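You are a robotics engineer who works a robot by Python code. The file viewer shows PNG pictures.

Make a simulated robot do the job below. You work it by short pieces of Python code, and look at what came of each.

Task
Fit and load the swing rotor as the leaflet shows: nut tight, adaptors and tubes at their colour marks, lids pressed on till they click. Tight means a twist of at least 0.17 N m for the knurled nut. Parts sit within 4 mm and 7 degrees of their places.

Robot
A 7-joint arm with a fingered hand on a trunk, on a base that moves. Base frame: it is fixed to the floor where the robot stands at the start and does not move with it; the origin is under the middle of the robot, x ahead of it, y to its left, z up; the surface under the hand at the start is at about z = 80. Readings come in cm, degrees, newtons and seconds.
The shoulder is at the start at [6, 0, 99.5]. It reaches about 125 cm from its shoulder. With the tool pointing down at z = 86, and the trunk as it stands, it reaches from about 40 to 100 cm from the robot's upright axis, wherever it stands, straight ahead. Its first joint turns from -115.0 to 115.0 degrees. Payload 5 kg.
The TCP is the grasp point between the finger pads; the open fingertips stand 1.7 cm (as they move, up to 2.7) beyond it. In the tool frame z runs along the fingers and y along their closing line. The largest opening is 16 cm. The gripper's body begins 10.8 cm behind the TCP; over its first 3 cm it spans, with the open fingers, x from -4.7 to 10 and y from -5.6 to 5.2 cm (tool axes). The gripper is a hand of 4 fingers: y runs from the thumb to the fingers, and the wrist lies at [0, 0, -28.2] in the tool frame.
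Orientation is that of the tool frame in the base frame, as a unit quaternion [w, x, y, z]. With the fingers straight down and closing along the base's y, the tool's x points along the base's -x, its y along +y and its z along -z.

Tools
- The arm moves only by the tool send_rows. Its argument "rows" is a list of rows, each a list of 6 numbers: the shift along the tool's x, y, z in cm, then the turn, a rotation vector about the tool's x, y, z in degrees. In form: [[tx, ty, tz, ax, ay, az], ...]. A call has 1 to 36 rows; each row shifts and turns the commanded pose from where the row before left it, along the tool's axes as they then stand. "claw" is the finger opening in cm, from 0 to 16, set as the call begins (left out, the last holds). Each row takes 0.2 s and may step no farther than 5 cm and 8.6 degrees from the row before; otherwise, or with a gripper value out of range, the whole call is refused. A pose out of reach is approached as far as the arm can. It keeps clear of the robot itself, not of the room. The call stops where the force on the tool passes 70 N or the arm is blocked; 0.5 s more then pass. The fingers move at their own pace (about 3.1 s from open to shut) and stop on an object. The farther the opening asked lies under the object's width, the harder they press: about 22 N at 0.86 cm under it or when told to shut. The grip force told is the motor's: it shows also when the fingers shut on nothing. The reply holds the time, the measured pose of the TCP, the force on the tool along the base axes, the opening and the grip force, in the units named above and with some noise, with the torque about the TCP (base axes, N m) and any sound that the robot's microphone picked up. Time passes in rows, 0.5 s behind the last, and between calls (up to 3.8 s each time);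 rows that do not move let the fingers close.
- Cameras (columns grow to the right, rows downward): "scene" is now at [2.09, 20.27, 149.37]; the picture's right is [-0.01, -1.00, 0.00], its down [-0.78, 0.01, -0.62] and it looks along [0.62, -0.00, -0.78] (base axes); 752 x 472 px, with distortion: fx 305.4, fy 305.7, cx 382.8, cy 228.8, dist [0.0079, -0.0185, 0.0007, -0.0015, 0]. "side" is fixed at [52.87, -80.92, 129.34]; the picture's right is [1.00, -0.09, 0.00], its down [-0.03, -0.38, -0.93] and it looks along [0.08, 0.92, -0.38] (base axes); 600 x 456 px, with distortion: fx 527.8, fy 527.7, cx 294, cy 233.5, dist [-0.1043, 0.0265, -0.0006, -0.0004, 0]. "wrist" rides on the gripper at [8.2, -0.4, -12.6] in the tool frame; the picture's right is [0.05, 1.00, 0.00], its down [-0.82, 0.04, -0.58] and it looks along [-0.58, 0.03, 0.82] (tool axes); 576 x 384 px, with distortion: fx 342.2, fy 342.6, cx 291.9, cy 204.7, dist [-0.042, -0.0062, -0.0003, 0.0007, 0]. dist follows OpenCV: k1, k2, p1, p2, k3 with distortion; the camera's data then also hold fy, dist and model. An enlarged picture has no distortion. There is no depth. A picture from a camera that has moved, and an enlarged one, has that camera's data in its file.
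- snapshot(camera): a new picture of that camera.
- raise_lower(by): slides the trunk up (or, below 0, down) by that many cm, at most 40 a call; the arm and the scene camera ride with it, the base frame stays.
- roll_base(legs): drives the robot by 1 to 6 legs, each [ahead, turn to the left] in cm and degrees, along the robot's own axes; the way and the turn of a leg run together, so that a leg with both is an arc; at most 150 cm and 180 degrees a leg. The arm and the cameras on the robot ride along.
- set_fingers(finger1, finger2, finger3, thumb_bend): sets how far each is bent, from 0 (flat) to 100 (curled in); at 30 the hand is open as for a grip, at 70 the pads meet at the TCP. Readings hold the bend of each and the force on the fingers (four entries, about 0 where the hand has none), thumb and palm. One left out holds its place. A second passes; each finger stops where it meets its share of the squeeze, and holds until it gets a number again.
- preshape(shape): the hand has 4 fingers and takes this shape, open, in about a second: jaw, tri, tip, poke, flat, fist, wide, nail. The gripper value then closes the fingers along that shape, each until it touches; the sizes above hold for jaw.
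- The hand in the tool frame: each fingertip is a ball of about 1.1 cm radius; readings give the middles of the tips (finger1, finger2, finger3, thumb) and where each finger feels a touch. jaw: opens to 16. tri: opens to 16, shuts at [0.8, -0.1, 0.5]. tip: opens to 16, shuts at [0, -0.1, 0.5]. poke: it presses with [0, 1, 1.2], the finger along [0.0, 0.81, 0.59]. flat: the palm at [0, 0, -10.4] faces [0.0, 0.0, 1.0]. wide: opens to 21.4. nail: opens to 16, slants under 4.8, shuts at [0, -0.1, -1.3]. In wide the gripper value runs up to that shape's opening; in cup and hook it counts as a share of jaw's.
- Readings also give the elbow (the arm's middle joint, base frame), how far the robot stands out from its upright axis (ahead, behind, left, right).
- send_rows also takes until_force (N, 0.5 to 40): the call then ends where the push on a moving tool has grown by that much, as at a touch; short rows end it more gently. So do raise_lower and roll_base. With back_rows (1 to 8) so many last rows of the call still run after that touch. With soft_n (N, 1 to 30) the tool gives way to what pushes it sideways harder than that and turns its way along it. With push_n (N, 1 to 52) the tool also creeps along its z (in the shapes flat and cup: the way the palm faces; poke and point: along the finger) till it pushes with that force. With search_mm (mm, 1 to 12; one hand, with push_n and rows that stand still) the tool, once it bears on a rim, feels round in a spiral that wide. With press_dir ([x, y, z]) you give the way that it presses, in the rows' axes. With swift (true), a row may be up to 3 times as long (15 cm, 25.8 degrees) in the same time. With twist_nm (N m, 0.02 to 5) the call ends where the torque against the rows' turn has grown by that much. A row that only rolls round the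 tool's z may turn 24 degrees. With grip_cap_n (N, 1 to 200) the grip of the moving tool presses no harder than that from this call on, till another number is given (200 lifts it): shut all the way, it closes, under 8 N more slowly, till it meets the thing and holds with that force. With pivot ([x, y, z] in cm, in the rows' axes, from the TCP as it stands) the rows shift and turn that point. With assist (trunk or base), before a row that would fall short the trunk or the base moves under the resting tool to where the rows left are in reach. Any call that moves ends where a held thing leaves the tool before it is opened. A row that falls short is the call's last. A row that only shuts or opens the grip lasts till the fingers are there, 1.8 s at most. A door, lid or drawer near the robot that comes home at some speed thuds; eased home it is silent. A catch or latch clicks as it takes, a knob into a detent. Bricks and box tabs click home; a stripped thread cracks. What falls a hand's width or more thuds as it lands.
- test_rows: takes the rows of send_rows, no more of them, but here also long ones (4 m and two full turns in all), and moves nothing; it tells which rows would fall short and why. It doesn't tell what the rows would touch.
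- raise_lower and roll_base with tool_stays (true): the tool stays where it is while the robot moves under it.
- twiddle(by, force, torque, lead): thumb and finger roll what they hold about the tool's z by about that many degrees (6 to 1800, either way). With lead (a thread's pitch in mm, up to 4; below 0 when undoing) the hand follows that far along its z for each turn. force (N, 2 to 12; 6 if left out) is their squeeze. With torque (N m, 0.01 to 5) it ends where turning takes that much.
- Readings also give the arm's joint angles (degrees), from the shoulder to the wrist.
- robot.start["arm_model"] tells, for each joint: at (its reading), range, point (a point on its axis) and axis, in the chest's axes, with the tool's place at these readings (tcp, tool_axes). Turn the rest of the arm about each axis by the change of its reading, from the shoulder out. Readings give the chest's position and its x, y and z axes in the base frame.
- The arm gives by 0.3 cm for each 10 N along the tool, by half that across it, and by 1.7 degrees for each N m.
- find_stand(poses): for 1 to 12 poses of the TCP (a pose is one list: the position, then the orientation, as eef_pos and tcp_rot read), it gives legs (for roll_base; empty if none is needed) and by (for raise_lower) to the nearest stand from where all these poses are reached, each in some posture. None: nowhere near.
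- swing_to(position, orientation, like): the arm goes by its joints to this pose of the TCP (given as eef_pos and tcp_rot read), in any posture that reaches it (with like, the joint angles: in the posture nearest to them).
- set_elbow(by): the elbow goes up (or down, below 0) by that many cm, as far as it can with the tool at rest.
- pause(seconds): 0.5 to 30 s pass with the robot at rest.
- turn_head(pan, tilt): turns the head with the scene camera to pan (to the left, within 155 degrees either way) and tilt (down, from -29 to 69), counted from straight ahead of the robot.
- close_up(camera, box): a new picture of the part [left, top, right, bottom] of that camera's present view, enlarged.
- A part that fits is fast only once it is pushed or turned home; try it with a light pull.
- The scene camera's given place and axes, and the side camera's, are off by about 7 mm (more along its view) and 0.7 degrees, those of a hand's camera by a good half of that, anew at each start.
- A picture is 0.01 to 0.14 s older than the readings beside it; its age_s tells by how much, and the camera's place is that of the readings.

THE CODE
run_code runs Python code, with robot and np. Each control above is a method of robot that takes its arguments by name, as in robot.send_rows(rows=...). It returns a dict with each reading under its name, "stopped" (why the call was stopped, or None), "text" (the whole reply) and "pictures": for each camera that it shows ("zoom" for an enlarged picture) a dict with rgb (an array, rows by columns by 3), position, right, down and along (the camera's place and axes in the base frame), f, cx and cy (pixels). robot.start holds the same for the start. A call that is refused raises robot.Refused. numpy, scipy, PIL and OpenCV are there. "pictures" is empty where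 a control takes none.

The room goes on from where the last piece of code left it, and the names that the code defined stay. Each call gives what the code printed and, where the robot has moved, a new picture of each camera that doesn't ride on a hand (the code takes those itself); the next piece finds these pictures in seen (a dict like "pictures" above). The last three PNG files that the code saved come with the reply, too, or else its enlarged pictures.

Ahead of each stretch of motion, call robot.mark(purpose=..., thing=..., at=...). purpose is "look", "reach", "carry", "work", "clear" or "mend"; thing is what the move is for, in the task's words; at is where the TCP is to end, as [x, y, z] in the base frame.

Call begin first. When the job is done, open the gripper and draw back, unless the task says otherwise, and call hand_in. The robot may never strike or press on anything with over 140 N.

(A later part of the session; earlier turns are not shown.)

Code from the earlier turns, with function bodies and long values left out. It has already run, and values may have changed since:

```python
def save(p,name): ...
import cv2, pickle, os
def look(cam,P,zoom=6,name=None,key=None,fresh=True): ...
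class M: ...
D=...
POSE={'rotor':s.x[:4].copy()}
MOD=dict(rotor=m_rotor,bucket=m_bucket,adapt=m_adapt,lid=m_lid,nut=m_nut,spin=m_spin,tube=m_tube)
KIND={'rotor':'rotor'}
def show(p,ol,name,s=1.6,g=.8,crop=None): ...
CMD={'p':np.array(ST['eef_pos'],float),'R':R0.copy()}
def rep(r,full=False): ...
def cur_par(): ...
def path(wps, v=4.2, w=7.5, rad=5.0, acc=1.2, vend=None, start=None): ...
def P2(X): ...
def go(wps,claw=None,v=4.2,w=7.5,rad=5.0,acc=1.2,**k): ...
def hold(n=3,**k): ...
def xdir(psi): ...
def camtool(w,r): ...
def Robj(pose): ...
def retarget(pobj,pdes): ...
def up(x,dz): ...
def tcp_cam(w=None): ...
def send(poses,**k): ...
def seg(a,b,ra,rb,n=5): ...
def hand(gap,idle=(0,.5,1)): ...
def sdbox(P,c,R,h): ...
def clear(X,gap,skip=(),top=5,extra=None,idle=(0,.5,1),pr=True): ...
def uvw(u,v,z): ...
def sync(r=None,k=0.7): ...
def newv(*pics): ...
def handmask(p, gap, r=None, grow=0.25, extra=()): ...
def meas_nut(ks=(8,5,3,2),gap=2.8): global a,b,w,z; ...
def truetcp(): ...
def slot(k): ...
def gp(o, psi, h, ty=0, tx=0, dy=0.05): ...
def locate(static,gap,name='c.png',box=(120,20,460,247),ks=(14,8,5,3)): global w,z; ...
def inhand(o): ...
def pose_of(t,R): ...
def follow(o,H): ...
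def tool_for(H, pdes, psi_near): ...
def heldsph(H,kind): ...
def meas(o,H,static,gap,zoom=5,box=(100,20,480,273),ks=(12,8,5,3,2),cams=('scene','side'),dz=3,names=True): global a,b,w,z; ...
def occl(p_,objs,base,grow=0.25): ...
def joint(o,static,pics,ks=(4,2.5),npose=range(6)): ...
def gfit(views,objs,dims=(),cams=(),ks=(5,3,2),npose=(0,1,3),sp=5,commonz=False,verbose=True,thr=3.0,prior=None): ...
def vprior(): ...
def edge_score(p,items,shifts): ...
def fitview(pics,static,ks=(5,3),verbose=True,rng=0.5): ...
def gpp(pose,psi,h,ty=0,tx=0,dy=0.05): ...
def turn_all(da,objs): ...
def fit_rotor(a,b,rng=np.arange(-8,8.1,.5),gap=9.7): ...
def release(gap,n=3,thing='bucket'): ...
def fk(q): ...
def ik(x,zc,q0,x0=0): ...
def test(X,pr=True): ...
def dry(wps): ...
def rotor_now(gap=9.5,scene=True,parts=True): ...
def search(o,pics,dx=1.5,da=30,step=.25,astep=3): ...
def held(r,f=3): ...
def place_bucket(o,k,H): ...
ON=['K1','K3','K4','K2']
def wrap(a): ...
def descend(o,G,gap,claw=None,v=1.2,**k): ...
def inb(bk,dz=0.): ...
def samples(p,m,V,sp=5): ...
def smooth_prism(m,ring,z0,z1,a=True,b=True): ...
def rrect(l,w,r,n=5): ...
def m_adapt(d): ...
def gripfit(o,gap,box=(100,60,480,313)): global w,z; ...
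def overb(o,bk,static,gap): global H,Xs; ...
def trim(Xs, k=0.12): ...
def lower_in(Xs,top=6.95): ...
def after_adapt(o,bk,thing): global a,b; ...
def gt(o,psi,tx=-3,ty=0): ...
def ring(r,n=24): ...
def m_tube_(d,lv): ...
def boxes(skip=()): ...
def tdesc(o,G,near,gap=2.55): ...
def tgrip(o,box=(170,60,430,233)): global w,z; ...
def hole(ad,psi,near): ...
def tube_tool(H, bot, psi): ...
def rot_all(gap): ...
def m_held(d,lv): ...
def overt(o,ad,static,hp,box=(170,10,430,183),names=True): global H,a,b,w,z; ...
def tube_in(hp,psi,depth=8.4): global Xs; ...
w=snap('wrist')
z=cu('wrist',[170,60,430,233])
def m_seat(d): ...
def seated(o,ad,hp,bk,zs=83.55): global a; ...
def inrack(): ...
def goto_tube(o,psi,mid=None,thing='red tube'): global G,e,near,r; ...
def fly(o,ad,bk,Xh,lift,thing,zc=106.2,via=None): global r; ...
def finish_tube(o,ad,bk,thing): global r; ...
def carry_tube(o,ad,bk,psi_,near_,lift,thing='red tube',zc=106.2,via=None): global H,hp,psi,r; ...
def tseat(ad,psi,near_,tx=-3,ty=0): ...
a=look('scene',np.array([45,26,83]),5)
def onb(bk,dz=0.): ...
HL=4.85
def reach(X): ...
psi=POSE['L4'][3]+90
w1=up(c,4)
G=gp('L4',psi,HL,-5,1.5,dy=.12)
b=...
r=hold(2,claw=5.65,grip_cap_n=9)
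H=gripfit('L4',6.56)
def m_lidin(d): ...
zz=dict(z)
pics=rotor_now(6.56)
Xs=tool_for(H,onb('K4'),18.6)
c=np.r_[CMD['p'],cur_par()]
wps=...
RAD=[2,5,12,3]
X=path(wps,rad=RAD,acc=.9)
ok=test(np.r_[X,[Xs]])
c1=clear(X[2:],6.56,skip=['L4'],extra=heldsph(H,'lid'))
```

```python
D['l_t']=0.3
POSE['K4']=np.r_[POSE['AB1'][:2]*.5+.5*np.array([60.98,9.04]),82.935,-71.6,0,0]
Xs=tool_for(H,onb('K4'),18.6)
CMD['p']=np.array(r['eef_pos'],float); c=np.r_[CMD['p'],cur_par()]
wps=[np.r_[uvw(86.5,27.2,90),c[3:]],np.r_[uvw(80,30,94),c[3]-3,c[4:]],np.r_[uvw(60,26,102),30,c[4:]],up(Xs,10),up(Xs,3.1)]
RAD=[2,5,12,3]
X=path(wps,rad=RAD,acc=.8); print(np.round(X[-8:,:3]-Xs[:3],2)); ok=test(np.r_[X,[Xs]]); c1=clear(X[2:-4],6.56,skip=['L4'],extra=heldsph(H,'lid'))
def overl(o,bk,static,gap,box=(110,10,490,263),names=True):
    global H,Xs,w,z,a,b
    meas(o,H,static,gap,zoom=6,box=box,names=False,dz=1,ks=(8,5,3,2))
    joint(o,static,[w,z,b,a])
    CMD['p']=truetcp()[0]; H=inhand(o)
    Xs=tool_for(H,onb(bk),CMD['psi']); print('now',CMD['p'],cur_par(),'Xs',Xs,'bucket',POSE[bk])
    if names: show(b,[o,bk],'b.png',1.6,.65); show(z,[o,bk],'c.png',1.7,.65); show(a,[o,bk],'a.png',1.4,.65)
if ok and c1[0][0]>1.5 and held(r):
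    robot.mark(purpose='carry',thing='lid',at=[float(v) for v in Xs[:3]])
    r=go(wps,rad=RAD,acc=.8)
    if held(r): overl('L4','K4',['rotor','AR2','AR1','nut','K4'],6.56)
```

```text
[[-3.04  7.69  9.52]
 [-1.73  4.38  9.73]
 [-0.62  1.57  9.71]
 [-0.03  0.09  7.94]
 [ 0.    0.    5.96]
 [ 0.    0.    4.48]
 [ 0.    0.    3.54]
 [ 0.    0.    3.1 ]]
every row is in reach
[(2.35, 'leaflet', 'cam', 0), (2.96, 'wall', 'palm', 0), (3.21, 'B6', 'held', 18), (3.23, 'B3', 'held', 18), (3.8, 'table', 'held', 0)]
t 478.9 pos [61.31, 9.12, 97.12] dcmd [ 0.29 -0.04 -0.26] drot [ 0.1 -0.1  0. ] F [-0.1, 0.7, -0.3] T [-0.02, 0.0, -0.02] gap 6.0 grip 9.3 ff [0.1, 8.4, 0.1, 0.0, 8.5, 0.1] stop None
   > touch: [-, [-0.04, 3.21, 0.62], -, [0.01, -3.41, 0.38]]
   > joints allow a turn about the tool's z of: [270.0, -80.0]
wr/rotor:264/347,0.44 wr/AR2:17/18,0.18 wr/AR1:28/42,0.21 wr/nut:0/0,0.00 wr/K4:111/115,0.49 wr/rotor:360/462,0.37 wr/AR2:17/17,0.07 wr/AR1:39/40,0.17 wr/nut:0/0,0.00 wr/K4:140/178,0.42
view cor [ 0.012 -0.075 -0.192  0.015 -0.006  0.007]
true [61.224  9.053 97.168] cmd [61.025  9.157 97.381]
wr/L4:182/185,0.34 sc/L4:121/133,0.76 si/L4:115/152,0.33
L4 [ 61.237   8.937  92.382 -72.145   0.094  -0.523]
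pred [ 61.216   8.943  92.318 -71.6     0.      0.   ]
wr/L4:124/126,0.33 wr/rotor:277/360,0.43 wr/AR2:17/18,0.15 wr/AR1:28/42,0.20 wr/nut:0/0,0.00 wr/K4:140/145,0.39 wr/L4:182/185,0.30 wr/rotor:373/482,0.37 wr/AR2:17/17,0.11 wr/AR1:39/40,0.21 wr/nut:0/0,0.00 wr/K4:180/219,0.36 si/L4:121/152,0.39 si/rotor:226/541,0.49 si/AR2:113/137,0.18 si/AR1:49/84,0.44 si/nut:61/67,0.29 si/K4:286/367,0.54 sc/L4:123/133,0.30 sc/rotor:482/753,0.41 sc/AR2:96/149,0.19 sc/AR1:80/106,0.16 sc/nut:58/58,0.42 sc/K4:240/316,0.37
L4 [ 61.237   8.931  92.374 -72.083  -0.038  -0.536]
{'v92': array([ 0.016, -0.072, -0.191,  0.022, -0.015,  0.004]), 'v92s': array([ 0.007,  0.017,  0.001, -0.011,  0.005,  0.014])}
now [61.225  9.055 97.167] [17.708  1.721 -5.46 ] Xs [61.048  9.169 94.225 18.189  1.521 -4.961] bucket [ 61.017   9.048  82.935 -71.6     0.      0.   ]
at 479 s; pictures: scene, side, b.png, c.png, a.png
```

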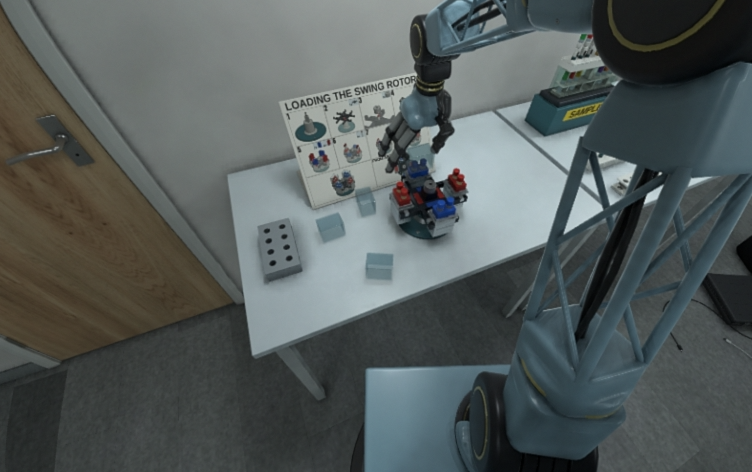

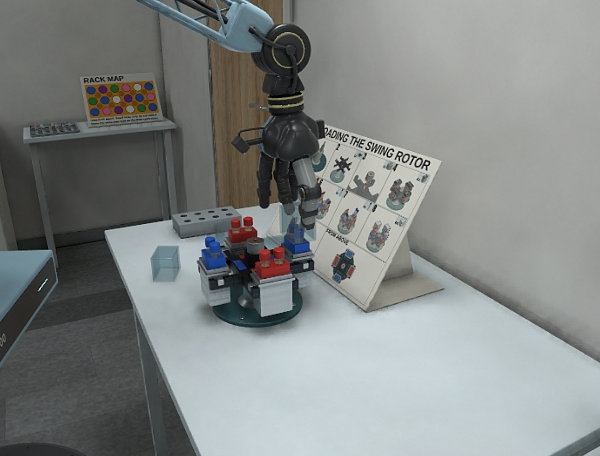

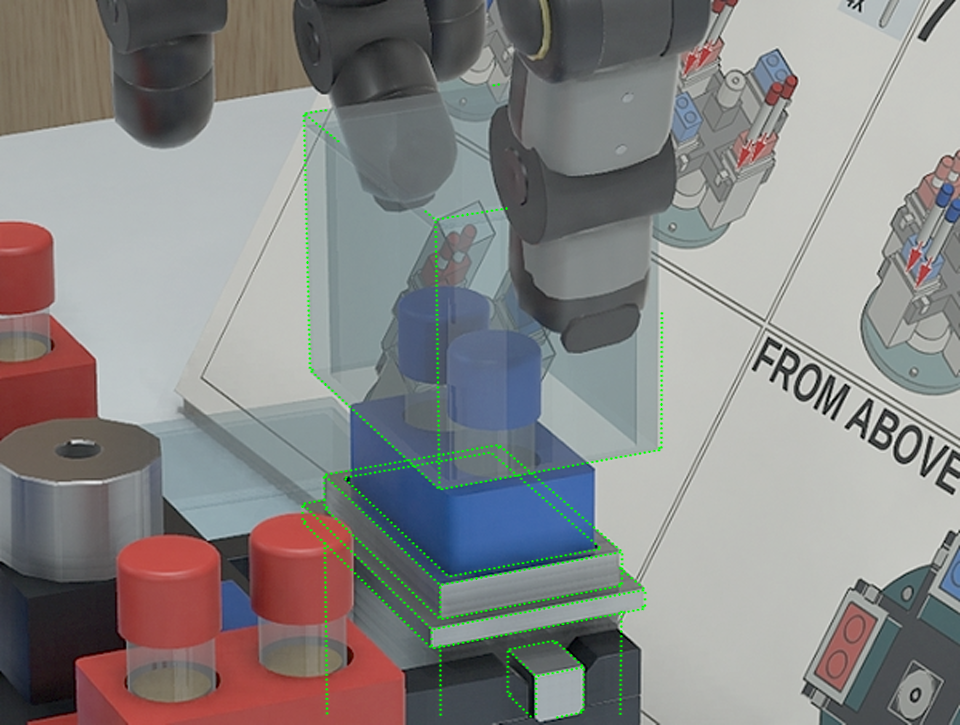

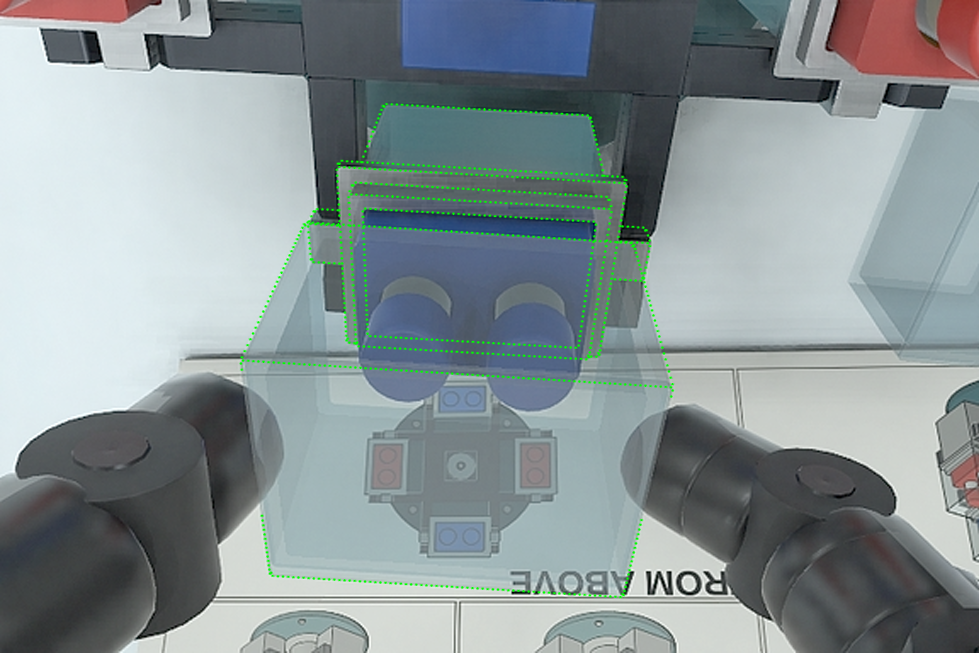

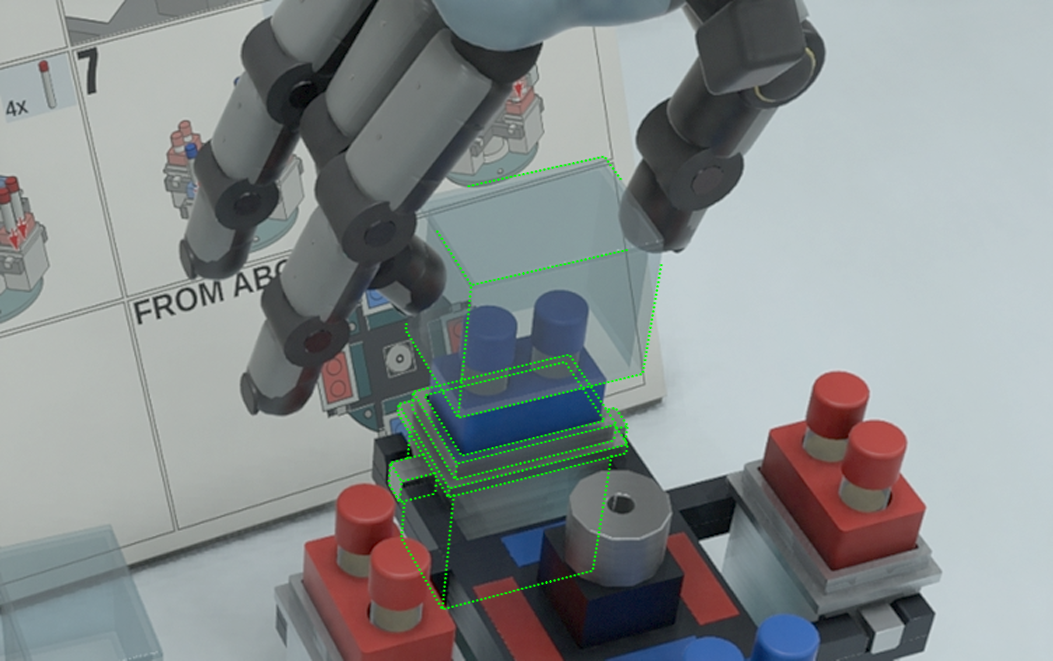

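```python
def refit_bucket(o,bk,pics):
    views=[]
    for p_ in pics:
        q=dict(p_); q['mask']=occl(p_,[o],p_.get('hm',p_['mask'])); views.append((q,[bk]))
    gfit(views,[bk],ks=(3,2),npose=(0,1,3))
refit_bucket('L4','K4',[z,b,a])
Xs=tool_for(H,onb('K4'),CMD['psi'])
r=go([up(trim(Xs),2.5),up(trim(Xs),1.0)],v=.5,acc=.3,rad=.3,until_force=2.5)
overl('L4','K4',['rotor','AR2','AR1','nut','K4'],6.56)
refit_bucket('L4','K4',[z,b,a]); print('off',POSE['L4'][:4]-onb('K4')[:4])
```

```text
wr/K4:177/219,0.37 si/K4:283/371,0.28 sc/K4:231/318,0.24
K4 [ 61.001   9.071  82.935 -71.389   0.      0.   ]
t 480.3 pos [61.11, 9.03, 95.33] dcmd [-0.02 -0.09  0.11] drot [ 0.1 -0.1 -0.2] F [-0.2, -1.0, -0.2] T [-0.03, 0.02, 0.04] gap 6.0 grip 9.0 ff [0.0, 8.4, 0.0, 0.0, 8.3, 0.1] stop None
   > touch: [-, [-0.03, 3.24, 0.62], -, [0.02, -3.39, 0.35]]
   > joints allow a turn about the tool's z of: [270.0, -80.0]
wr/rotor:300/383,0.37 wr/AR2:27/32,0.19 wr/AR1:40/62,0.16 wr/nut:10/10,1.36 wr/K4:47/51,0.45 wr/rotor:411/544,0.39 wr/AR2:20/22,0.25 wr/AR1:41/53,0.20 wr/nut:10/10,1.60 wr/K4:49/79,0.27
view cor [-0.052 -0.104 -0.068  0.005 -0.023  0.024]
true [61.111  9.149 95.402] cmd [61.129  9.123 95.225]
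wr/L4:185/186,0.33 sc/L4:115/130,0.61 si/L4:99/155,0.26
L4 [ 61.077   9.032  90.621 -71.57    0.105   0.025]
pred [ 61.08    9.028  90.609 -71.389  -0.      0.   ]
wr/L4:125/126,0.28 wr/rotor:301/390,0.37 wr/AR2:27/32,0.22 wr/AR1:40/62,0.13 wr/nut:10/10,1.37 wr/K4:74/78,0.45 wr/L4:183/185,0.24 wr/rotor:419/555,0.39 wr/AR2:21/22,0.28 wr/AR1:41/53,0.23 wr/nut:10/10,1.63 wr/K4:88/118,0.29 si/L4:118/155,0.34 si/rotor:302/672,0.56 si/AR2:138/167,0.30 si/AR1:64/109,0.43 si/nut:64/70,0.24 si/K4:203/283,0.32 sc/L4:116/129,0.27 sc/rotor:559/853,0.39 sc/AR2:99/185,0.21 sc/AR1:82/117,0.25 sc/nut:58/58,0.50 sc/K4:142/220,0.28
L4 [ 61.078   9.021  90.61  -71.62   -0.117   0.006]
{'v93': array([-0.047, -0.107, -0.07 , -0.006, -0.03 ,  0.017]), 'v93s': array([ 0.008,  0.013,  0.002, -0.011,  0.004,  0.01 ])}
now [61.109  9.151 95.404] [18.4    1.521 -4.961] Xs [61.031  9.192 94.226 18.625  1.412 -5.004] bucket [ 61.001   9.071  82.935 -71.389   0.      0.   ]
wr/K4:86/118,0.34 si/K4:198/283,0.29 sc/K4:142/227,0.23
K4 [ 60.994   9.071  82.935 -71.365   0.      0.   ]
off [ 0.084 -0.051  1.178 -0.255]
at 480 s; pictures: scene, side, b.png, c.png, a.png
```

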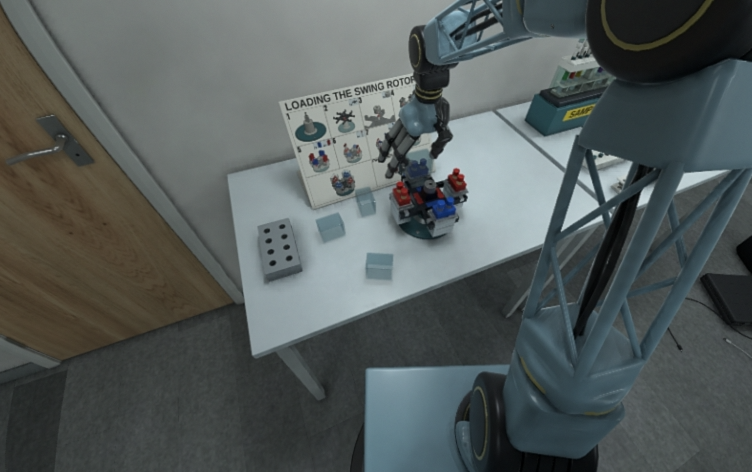

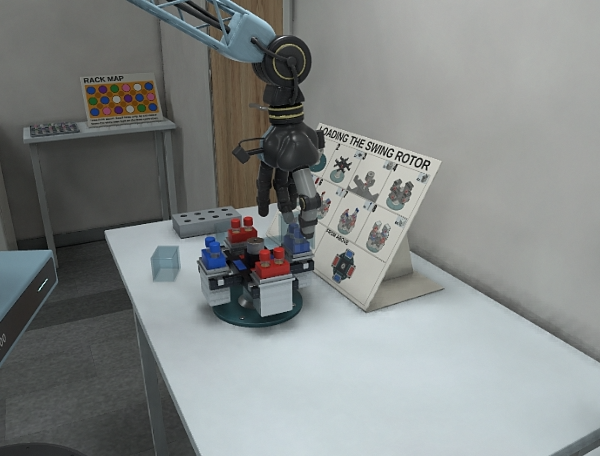

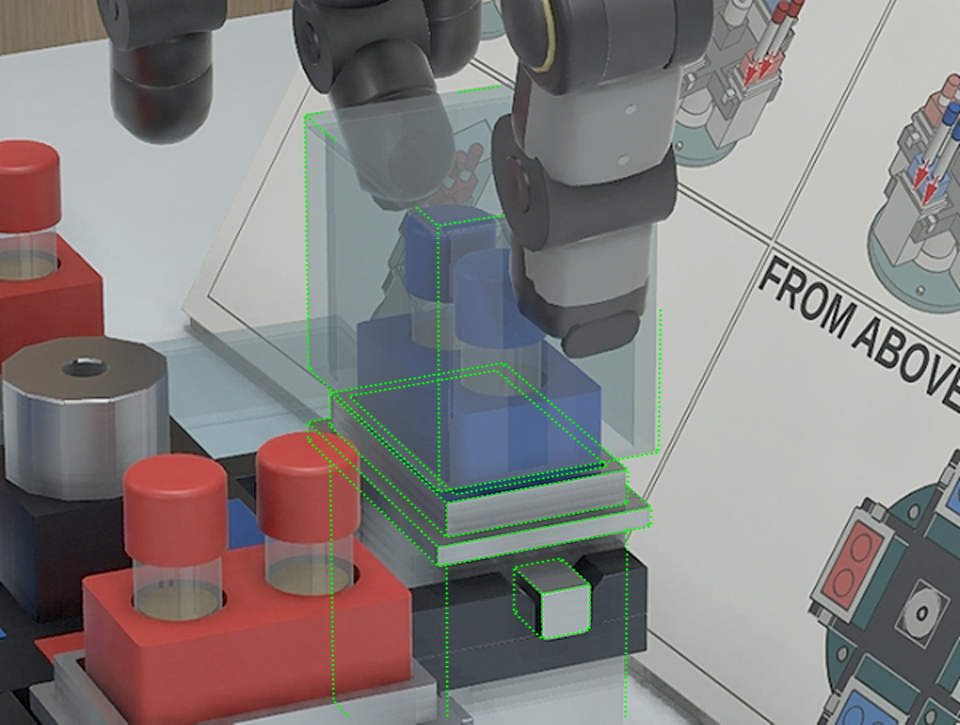

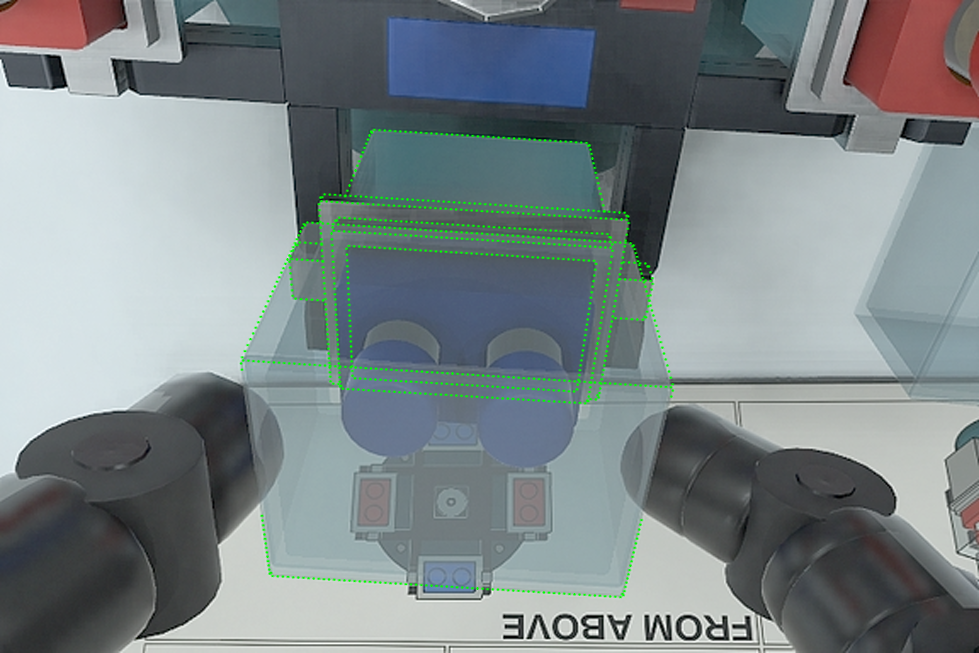

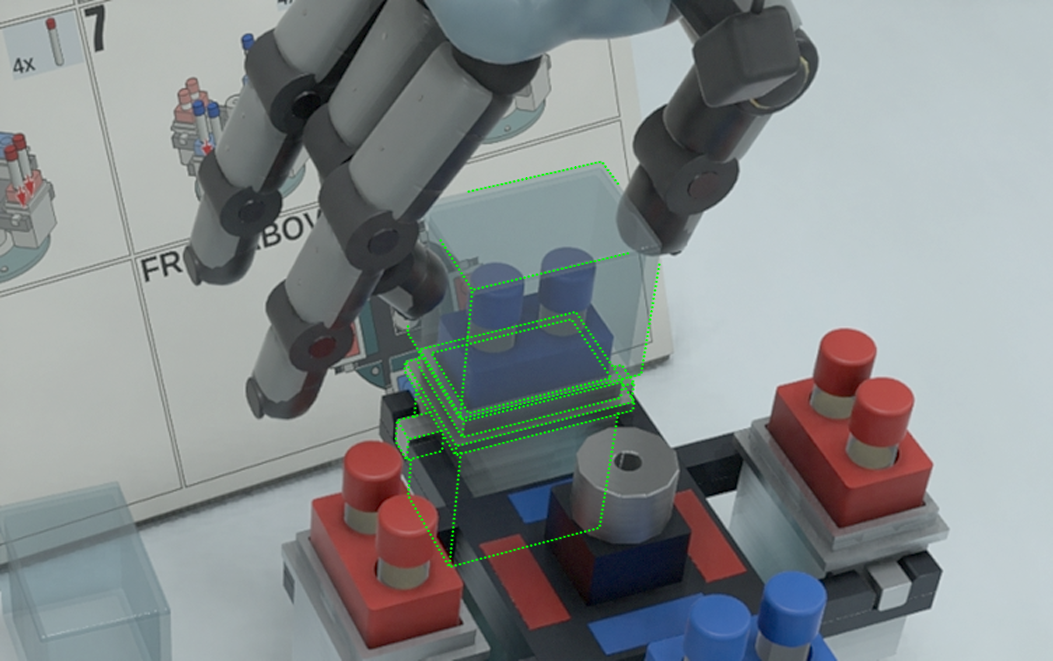

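```python
Xs=tool_for(H,onb('K4'),CMD['psi'])
r=go([up(Xs,0.9),up(Xs,-0.1)],v=.15,acc=.2,rad=.05,until_force=3)
print(r['text'][-400:]); print('left',CMD['p'][2]-Xs[2])
overl('L4','K4',['rotor','AR2','AR1','nut','K4'],6.56)
print('off',POSE['L4'][:4]-onb('K4')[:4])
```

```text
t 482.9 pos [61.04, 9.2, 94.36] dcmd [0.02 0.01 0.23] drot [-0.1 -0.1  0. ] F [0.4, 1.0, -0.8] T [0.05, 0.05, -0.02] gap 6.01 grip 8.7 ff [0.1, 9.0, 0.0, 0.0, 8.6, 0.0] stop stopped in row 9: the force on the tool changed by as much as was asked; the commanded pose now lies on the row's line, as far along as the tool got
   > touch: [-, [-0.02, 3.19, 0.57], -, [-0.07, -3.38, 0.4]]
   > joints allow a turn about the tool's z of: [260.0, -80.0]
   > heard: snap
   > stopped in row 9: the force on the tool changed by as much as was asked; the commanded pose now lies on the row's line, as far along as the tool got
): [-31.7, 67.3]
robot x, y, heading: [-6.86, -0.15, -0.2]
stands out: [71.8, 31.0, 35.0, 35.0]
chest position: [-6.56, 0.18, 96.08]
chest axes: [[1.0, 0.0, -0.0001], [0.0, 1.0, -0.0001], [0.0001, 0.0001, 1.0]]
head pan, tilt: [-0.4, 51.4]
heard: snap
stopped in row 9: the force on the tool changed by as much as was asked; the commanded pose now lies on the row's line, as far along as the tool got
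left -0.09267315533448084
wr/rotor:309/408,0.40 wr/AR2:32/41,0.28 wr/AR1:52/78,0.22 wr/nut:14/14,1.31 wr/K4:26/26,0.19 wr/rotor:427/569,0.41 wr/AR2:22/25,0.32 wr/AR1:39/55,0.18 wr/nut:19/19,1.51 wr/K4:39/40,0.49
view cor [ 0.068 -0.041 -0.163  0.026  0.011 -0.026]
true [61.051  9.19  94.225] cmd [61.024  9.192 94.133]
wr/L4:184/186,0.27 sc/L4:107/127,0.52 si/L4:95/150,0.17
L4 [ 61.014   9.069  89.46  -71.032   0.24    0.027]
pred [ 61.021   9.069  89.431 -71.365   0.     -0.   ]
wr/L4:117/126,0.30 wr/rotor:320/417,0.41 wr/AR2:32/41,0.25 wr/AR1:52/78,0.22 wr/nut:14/14,1.38 wr/K4:29/29,0.26 wr/L4:185/186,0.23 wr/rotor:440/581,0.40 wr/AR2:22/25,0.31 wr/AR1:39/56,0.22 wr/nut:19/19,1.40 wr/K4:43/44,0.49 si/L4:104/150,0.32 si/rotor:352/732,0.54 si/AR2:138/181,0.34 si/AR1:63/110,0.42 si/nut:68/74,0.25 si/K4:98/170,0.41 sc/L4:110/127,0.25 sc/rotor:583/910,0.38 sc/AR2:107/194,0.21 sc/AR1:82/128,0.23 sc/nut:58/58,0.50 sc/K4:41/99,0.53
L4 [ 61.015   9.059  89.449 -71.086   0.049  -0.004]
{'v94': array([ 0.071, -0.046, -0.169,  0.008,  0.009, -0.035]), 'v94s': array([ 0.008,  0.013,  0.   , -0.012,  0.005,  0.009])}
now [61.047  9.191 94.229] [18.65   1.412 -5.004] Xs [61.026  9.207 94.211 18.373  1.458 -4.985] bucket [ 60.994   9.071  82.935 -71.365   0.      0.   ]
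off [ 0.021 -0.012  0.018  0.279]
at 483 s; pictures: scene, side, b.png, c.png, a.png
```

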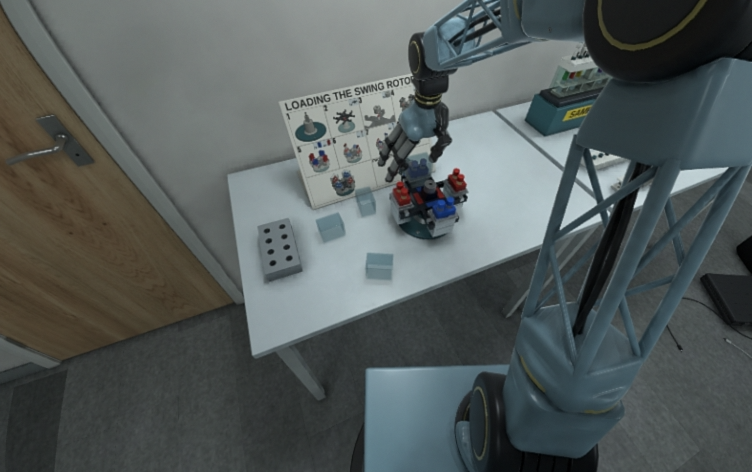

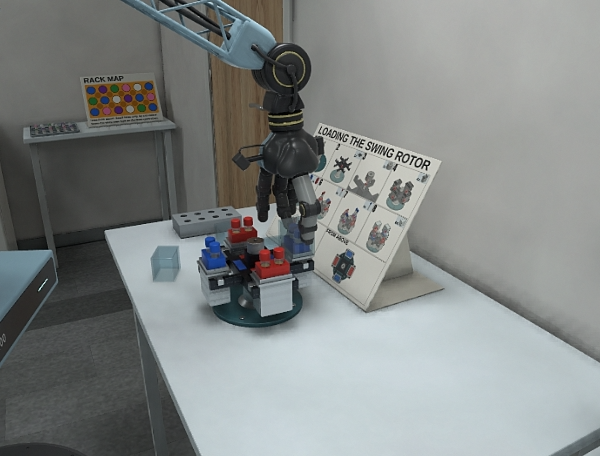

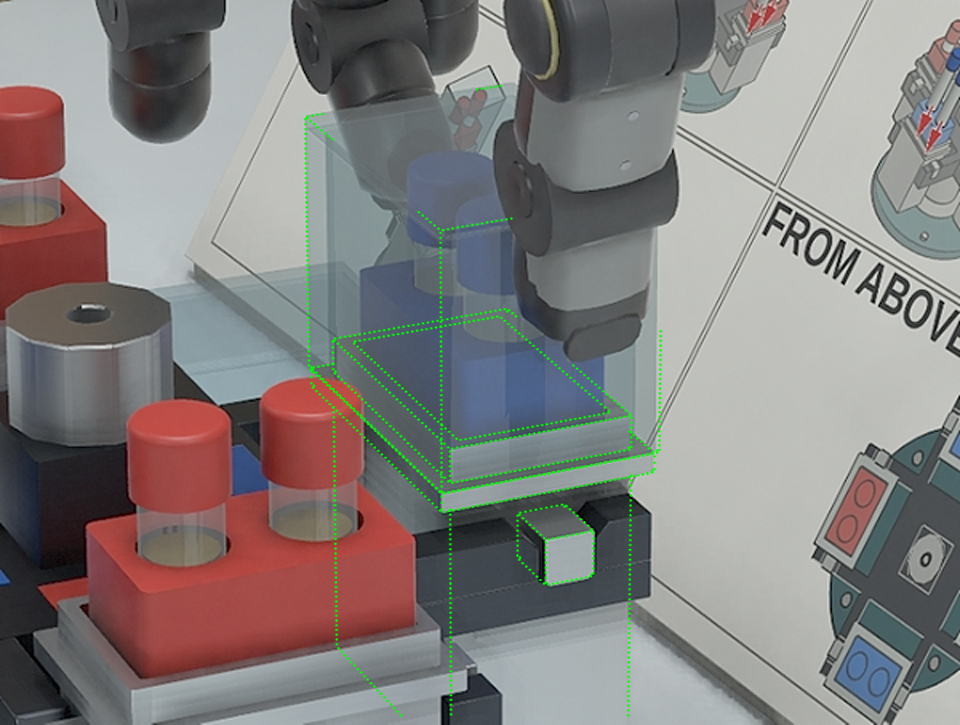

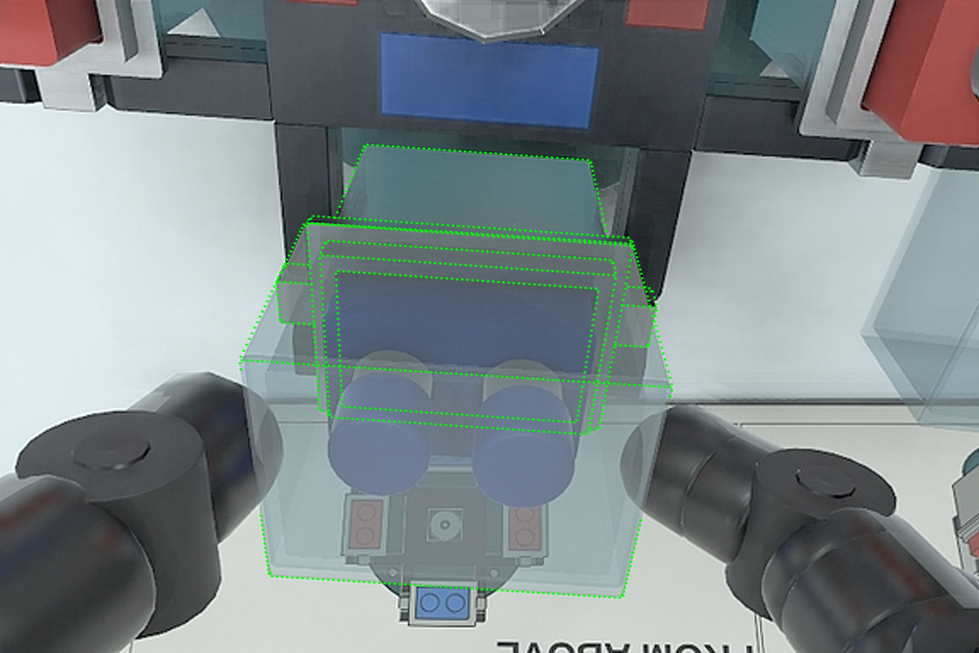

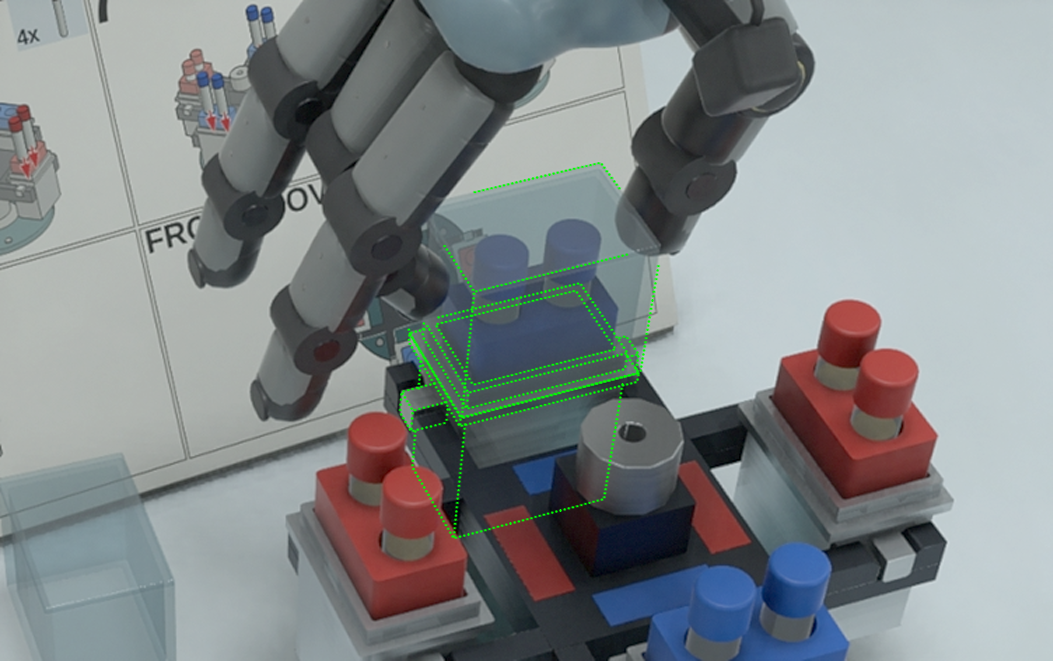

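```python
c=np.r_[CMD['p'],cur_par()]
robot.mark(purpose='work',thing='lid',at=[float(v) for v in up(c,0.25)[:3]])
r=send(P2(np.array([up(c,.13),up(c,.26),up(c,.26),up(c,.26),up(c,.26)])),until_force=4)
b=look('side',POSE['K4'][:3]+[0,0,7.5],6); a=look('scene',POSE['K4'][:3]+[0,0,7.5],6)
for p_ in(a,b): handmask(p_,6.56)
k0=POSE['K4'].copy(); l0=POSE['L4'].copy()
POSE['L4'][2]+=.2; POSE['K4'][2]+=.1
gfit([(b,['L4','K4']),(a,['L4','K4'])],['L4','K4'],ks=(6,4,2.5),npose=(2,)); print('lid rose',POSE['L4'][2]-l0[2],'bucket rose',POSE['K4'][2]-k0[2])
save(cv2.resize(b['rgb'],None,fx=1.6,fy=1.6,interpolation=cv2.INTER_CUBIC),'b.png'); POSE['K4']=k0; POSE['L4']=l0
```

```text
t 484.0 pos [61.11, 9.11, 94.45] dcmd [ 0.06 -0.08 -0.04] drot [ 0.  -0.2  0.1] F [0.6, -0.5, -2.9] T [-0.01, -0.03, 0.01] gap 6.01 grip 8.4 ff [0.0, 8.5, 0.0, 0.0, 8.4, 0.1] stop None
   > mean force: [-0.31, 0.09, -2.79]
   > touch: [-, [0.02, 3.2, 0.61], -, [0.0, -3.42, 0.38]]
   > joints allow a turn about the tool's z of: [260.0, -80.0]
si/L4:107/145,0.91 si/K4:275/447,0.50 sc/L4:107/124,0.59 sc/K4:204/365,0.65
L4 [ 61.015   9.059  89.697 -71.086   0.049  -0.004]
K4 [ 60.994   9.071  83.159 -71.365   0.      0.   ]
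lid rose 0.247492487152158 bucket rose 0.2243065711146528
at 484 s; pictures: scene, side, b.png
```

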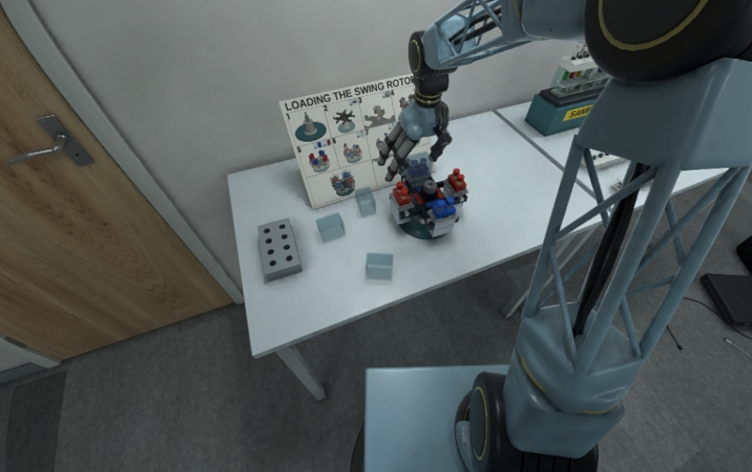

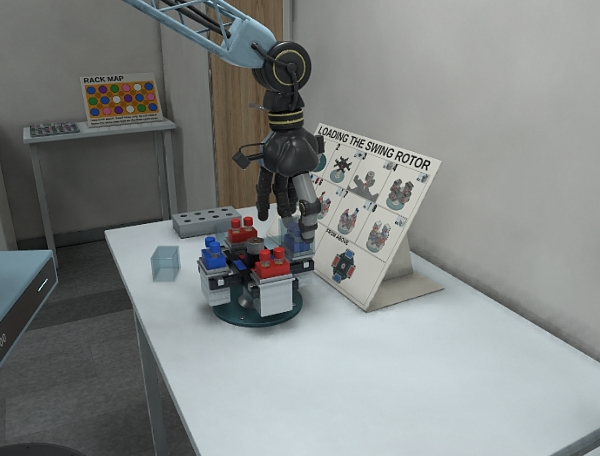

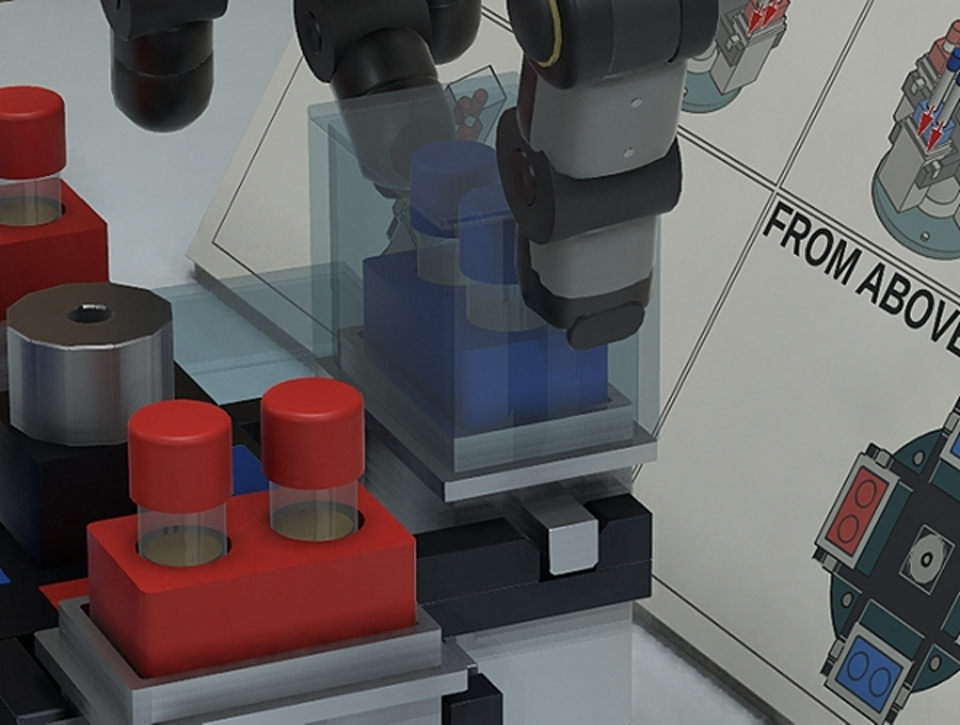

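```python
c=np.r_[CMD['p'],cur_par()]
r=go([up(c,-0.42)],v=.15,acc=.2,until_force=5)
r=release(7.9,n=3,thing='lid')
POSE['L4']=onb('K4'); ON.append('L4')
b=look('side',POSE['K4'][:3]+[0,0,7.5],6); a=look('scene',POSE['K4'][:3]+[0,0,7.5],6)
for p_ in(a,b): handmask(p_,7.9)
gfit([(b,['L4','K4']),(a,['L4','K4'])],['L4','K4'],ks=(5,3,2),npose=(0,1,2,3))
show(b,['L4','K4'],'b.png',1.6,.65)
_hand=hand; SH={'s':'tip'}
def hand(gap,idle=(0,.5,1)):
    S,N=_hand(gap,idle)
    if SH['s']=='tip': return S,N
    k=N!='idle'; S,N=S[k],N[k]; f=np.isin(N,['ftip','fnail','f2'])
    return np.r_[S,S[f]+[3,0,0,0],S[f]-[3,0,0,0]],np.r_[N,N[f],N[f]]
SH['s']='jaw'
G=gp('L2',POSE['L2'][3],HL,0,-1.5,dy=.12); print(G); clear(G,5.9,skip=['L2'])
c=np.r_[CMD['p'],cur_par()]; w1=up(c,5.5)
clear(w1,16)
wps=[np.r_[G[:2],98,G[3:]],up(G,3.6)]
X=path(wps,start=w1,v=2.4,acc=.7); print(len(X)); ok=test(np.r_[path([w1]),X,[G]])
for i,x in enumerate(X): print(i,clear(x,max(5.9,16-5.0*0.2*i),top=2,pr=False))
SH['s']='tip'
```

```text
t 485.1 pos [61.17, 9.18, 94.19] dcmd [ 0.12 -0.01  0.12] drot [ 0.  -0.2  0. ] F [0.5, 0.2, 3.4] T [0.0, 0.01, -0.01] gap 6.01 grip 8.9 ff [0.1, 9.0, 0.1, 0.0, 8.6, 0.0] stop None
   > touch: [-, [0.01, 3.17, 0.6], -, [0.01, -3.28, 0.35]]
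   > joints allow a turn about the tool's z of: [250.0, -80.0]
t 486.9 pos [61.15, 9.13, 93.96] dcmd [ 0.1  -0.06 -0.11] drot [ 0.  -0.2  0. ] F [-0.4, -0.3, -0.2] T [0.02, -0.02, -0.01] gap 7.85 grip 0.1 ff [0.0, 0.0, 0.1, 0.0, 0.1, 0.0] stop None
   > mean force: [0.12, 0.31, 1.07]
   > joints allow a turn about the tool's z of: [250.0, -80.0]
si/L4:95/146,0.27 si/K4:274/455,0.21 sc/L4:114/131,0.33 sc/K4:200/369,0.35
L4 [ 61.11    9.106  89.456 -71.101   0.      0.   ]
K4 [ 61.068   9.093  82.939 -71.369   0.      0.   ]
[56.85  24.206 84.759 15.754 -1.5    0.   ]
[(2.14, 'L3', 'f2', 0), (2.45, 'leaflet', 'ftip', 0), (2.57, 'K3', 'th', 0), (2.74, 'rotor', 'th', 0), (2.78, 'table', 'tnail', 0)]
[(4.08, 'R5', 'ftip', 0), (5.73, 'R2', 'ftip', 0), (5.83, 'L4', 'ftip', 0), (5.86, 'AR1', 'fnail', 0), (6.67, 'R7', 'ttip', 0)]
14
every row is in reach
0 [(4.15, 'R5', 'ftip', 0), (5.78, 'L4', 'ttip', 0)]
1 [(4.32, 'R5', 'ftip', 0), (4.51, 'L4', 'ttip', 0)]
2 [(3.11, 'L4', 'ttip', 0), (4.18, 'B3', 'ttip', 0)]
3 [(2.28, 'L4', 'tnail', 0), (2.96, 'B3', 'tnail', 0)]
4 [(1.99, 'L4', 'tnail', 0), (2.58, 'B6', 'tnail', 0)]
5 [(1.7, 'L4', 'tnail', 0), (2.42, 'B6', 'tnail', 0)]
6 [(2.55, 'L4', 'tnail', 0), (3.85, 'B6', 'tnail', 0)]
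7 [(4.34, 'L4', 'ttip', 0), (5.26, 'R5', 'ttip', 0)]
8 [(4.75, 'L4', 'th', 0), (5.08, 'AR1', 'ttip', 0)]
9 [(4.22, 'L4', 'th', 0), (4.5, 'rotor', 'ttip', 0)]
10 [(3.67, 'L4', 'th', 0), (3.78, 'rotor', 'ttip', 0)]
11 [(2.9, 'L2', 'ttip', 0), (3.41, 'L4', 'th', 0)]
12 [(2.17, 'L2', 'ttip', 0), (3.37, 'rotor', 'ttip', 0)]
13 [(1.86, 'L2', 'ttip', 0), (3.29, 'rotor', 'th', 0)]
at 487 s; pictures: scene, side, b.png
```

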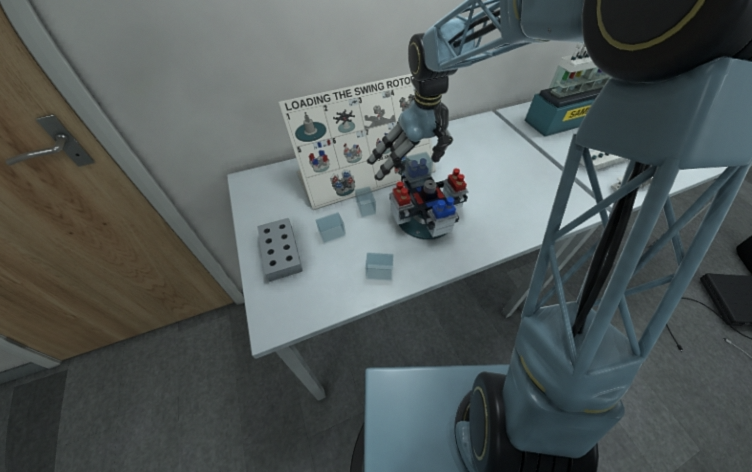

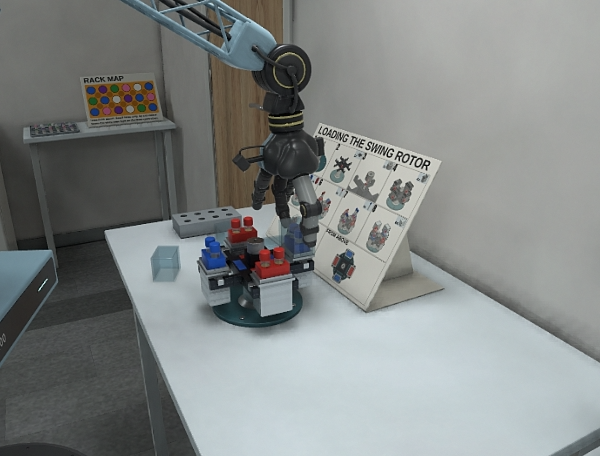

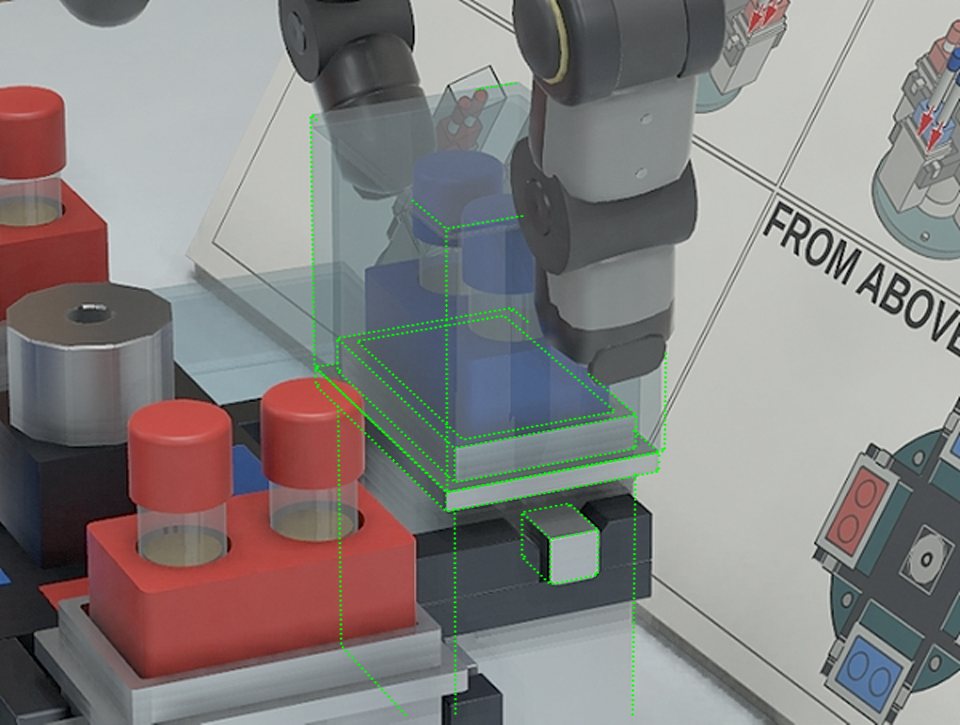

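```python
w1=up(c,5.8)
r=go([w1],v=2.5,acc=1.0)
robot.mark(purpose='reach',thing='lid',at=[float(v) for v in G[:3]])
r=robot.preshape(shape='jaw'); rep(r); SH['s']='jaw'
wps=[np.r_[G[:2],99.3,G[3:]],up(G,3.6)]
if dry(wps):
    r=go(wps,claw=5.9,v=2.4,acc=.7)
    print(r['fingertips'])
    locate(['L2'],5.9,box=(100,20,480,273)); save(w,'a.png')
```

```text
t 488.4 pos [60.96, 9.18, 99.96] dcmd [-0.09 -0.01  0.09] drot [ 0.  -0.2  0. ] F [-0.2, -1.2, -0.7] T [-0.03, -0.02, 0.02] gap 7.85 grip 0.1 ff [0.0, 0.1, 0.0, 0.0, 0.0, 0.0] stop None
   > joints allow a turn about the tool's z of: [270.0, -80.0]
t 489.3 pos [61.01, 9.18, 99.93] dcmd [-0.04 -0.01  0.06] drot [ 0.  -0.2  0. ] F [-0.1, 0.1, 0.1] T [0.0, 0.01, -0.02] gap 15.98 grip 0.0 ff [0.0, 0.0, 0.0, 0.0, 0.0, 0.1] stop None
every row is in reach
t 492.4 pos [56.94, 24.24, 88.35] dcmd [ 0.09  0.03 -0.01] drot [ 0.  -0.3 -0. ] F [-0.3, 0.5, -0.2] T [0.01, 0.01, 0.0] gap 5.99 grip 0.0 ff [0.0, 0.0, 0.0, 0.0, 0.0, 0.0] stop None
   > joints allow a turn about the tool's z of: [140.0, -120.0]
[[3.04, 4.03, 0.6], [-0.02, 3.95, 0.59], [-2.98, 3.94, 0.61], [-0.03, -4.27, 0.43]]
wr/L2:92/108,0.29 wr/L2:159/162,0.40
view cor [ 0.19  -0.256 -0.221  0.018  0.009  0.014]
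true [56.652 24.317 88.345] cmd [56.85  24.206 88.359] read [56.94, 24.24, 88.35] rot err [ 0.077 -0.039 -0.158]
at 492 s; pictures: scene, side, c.png, a.png
```

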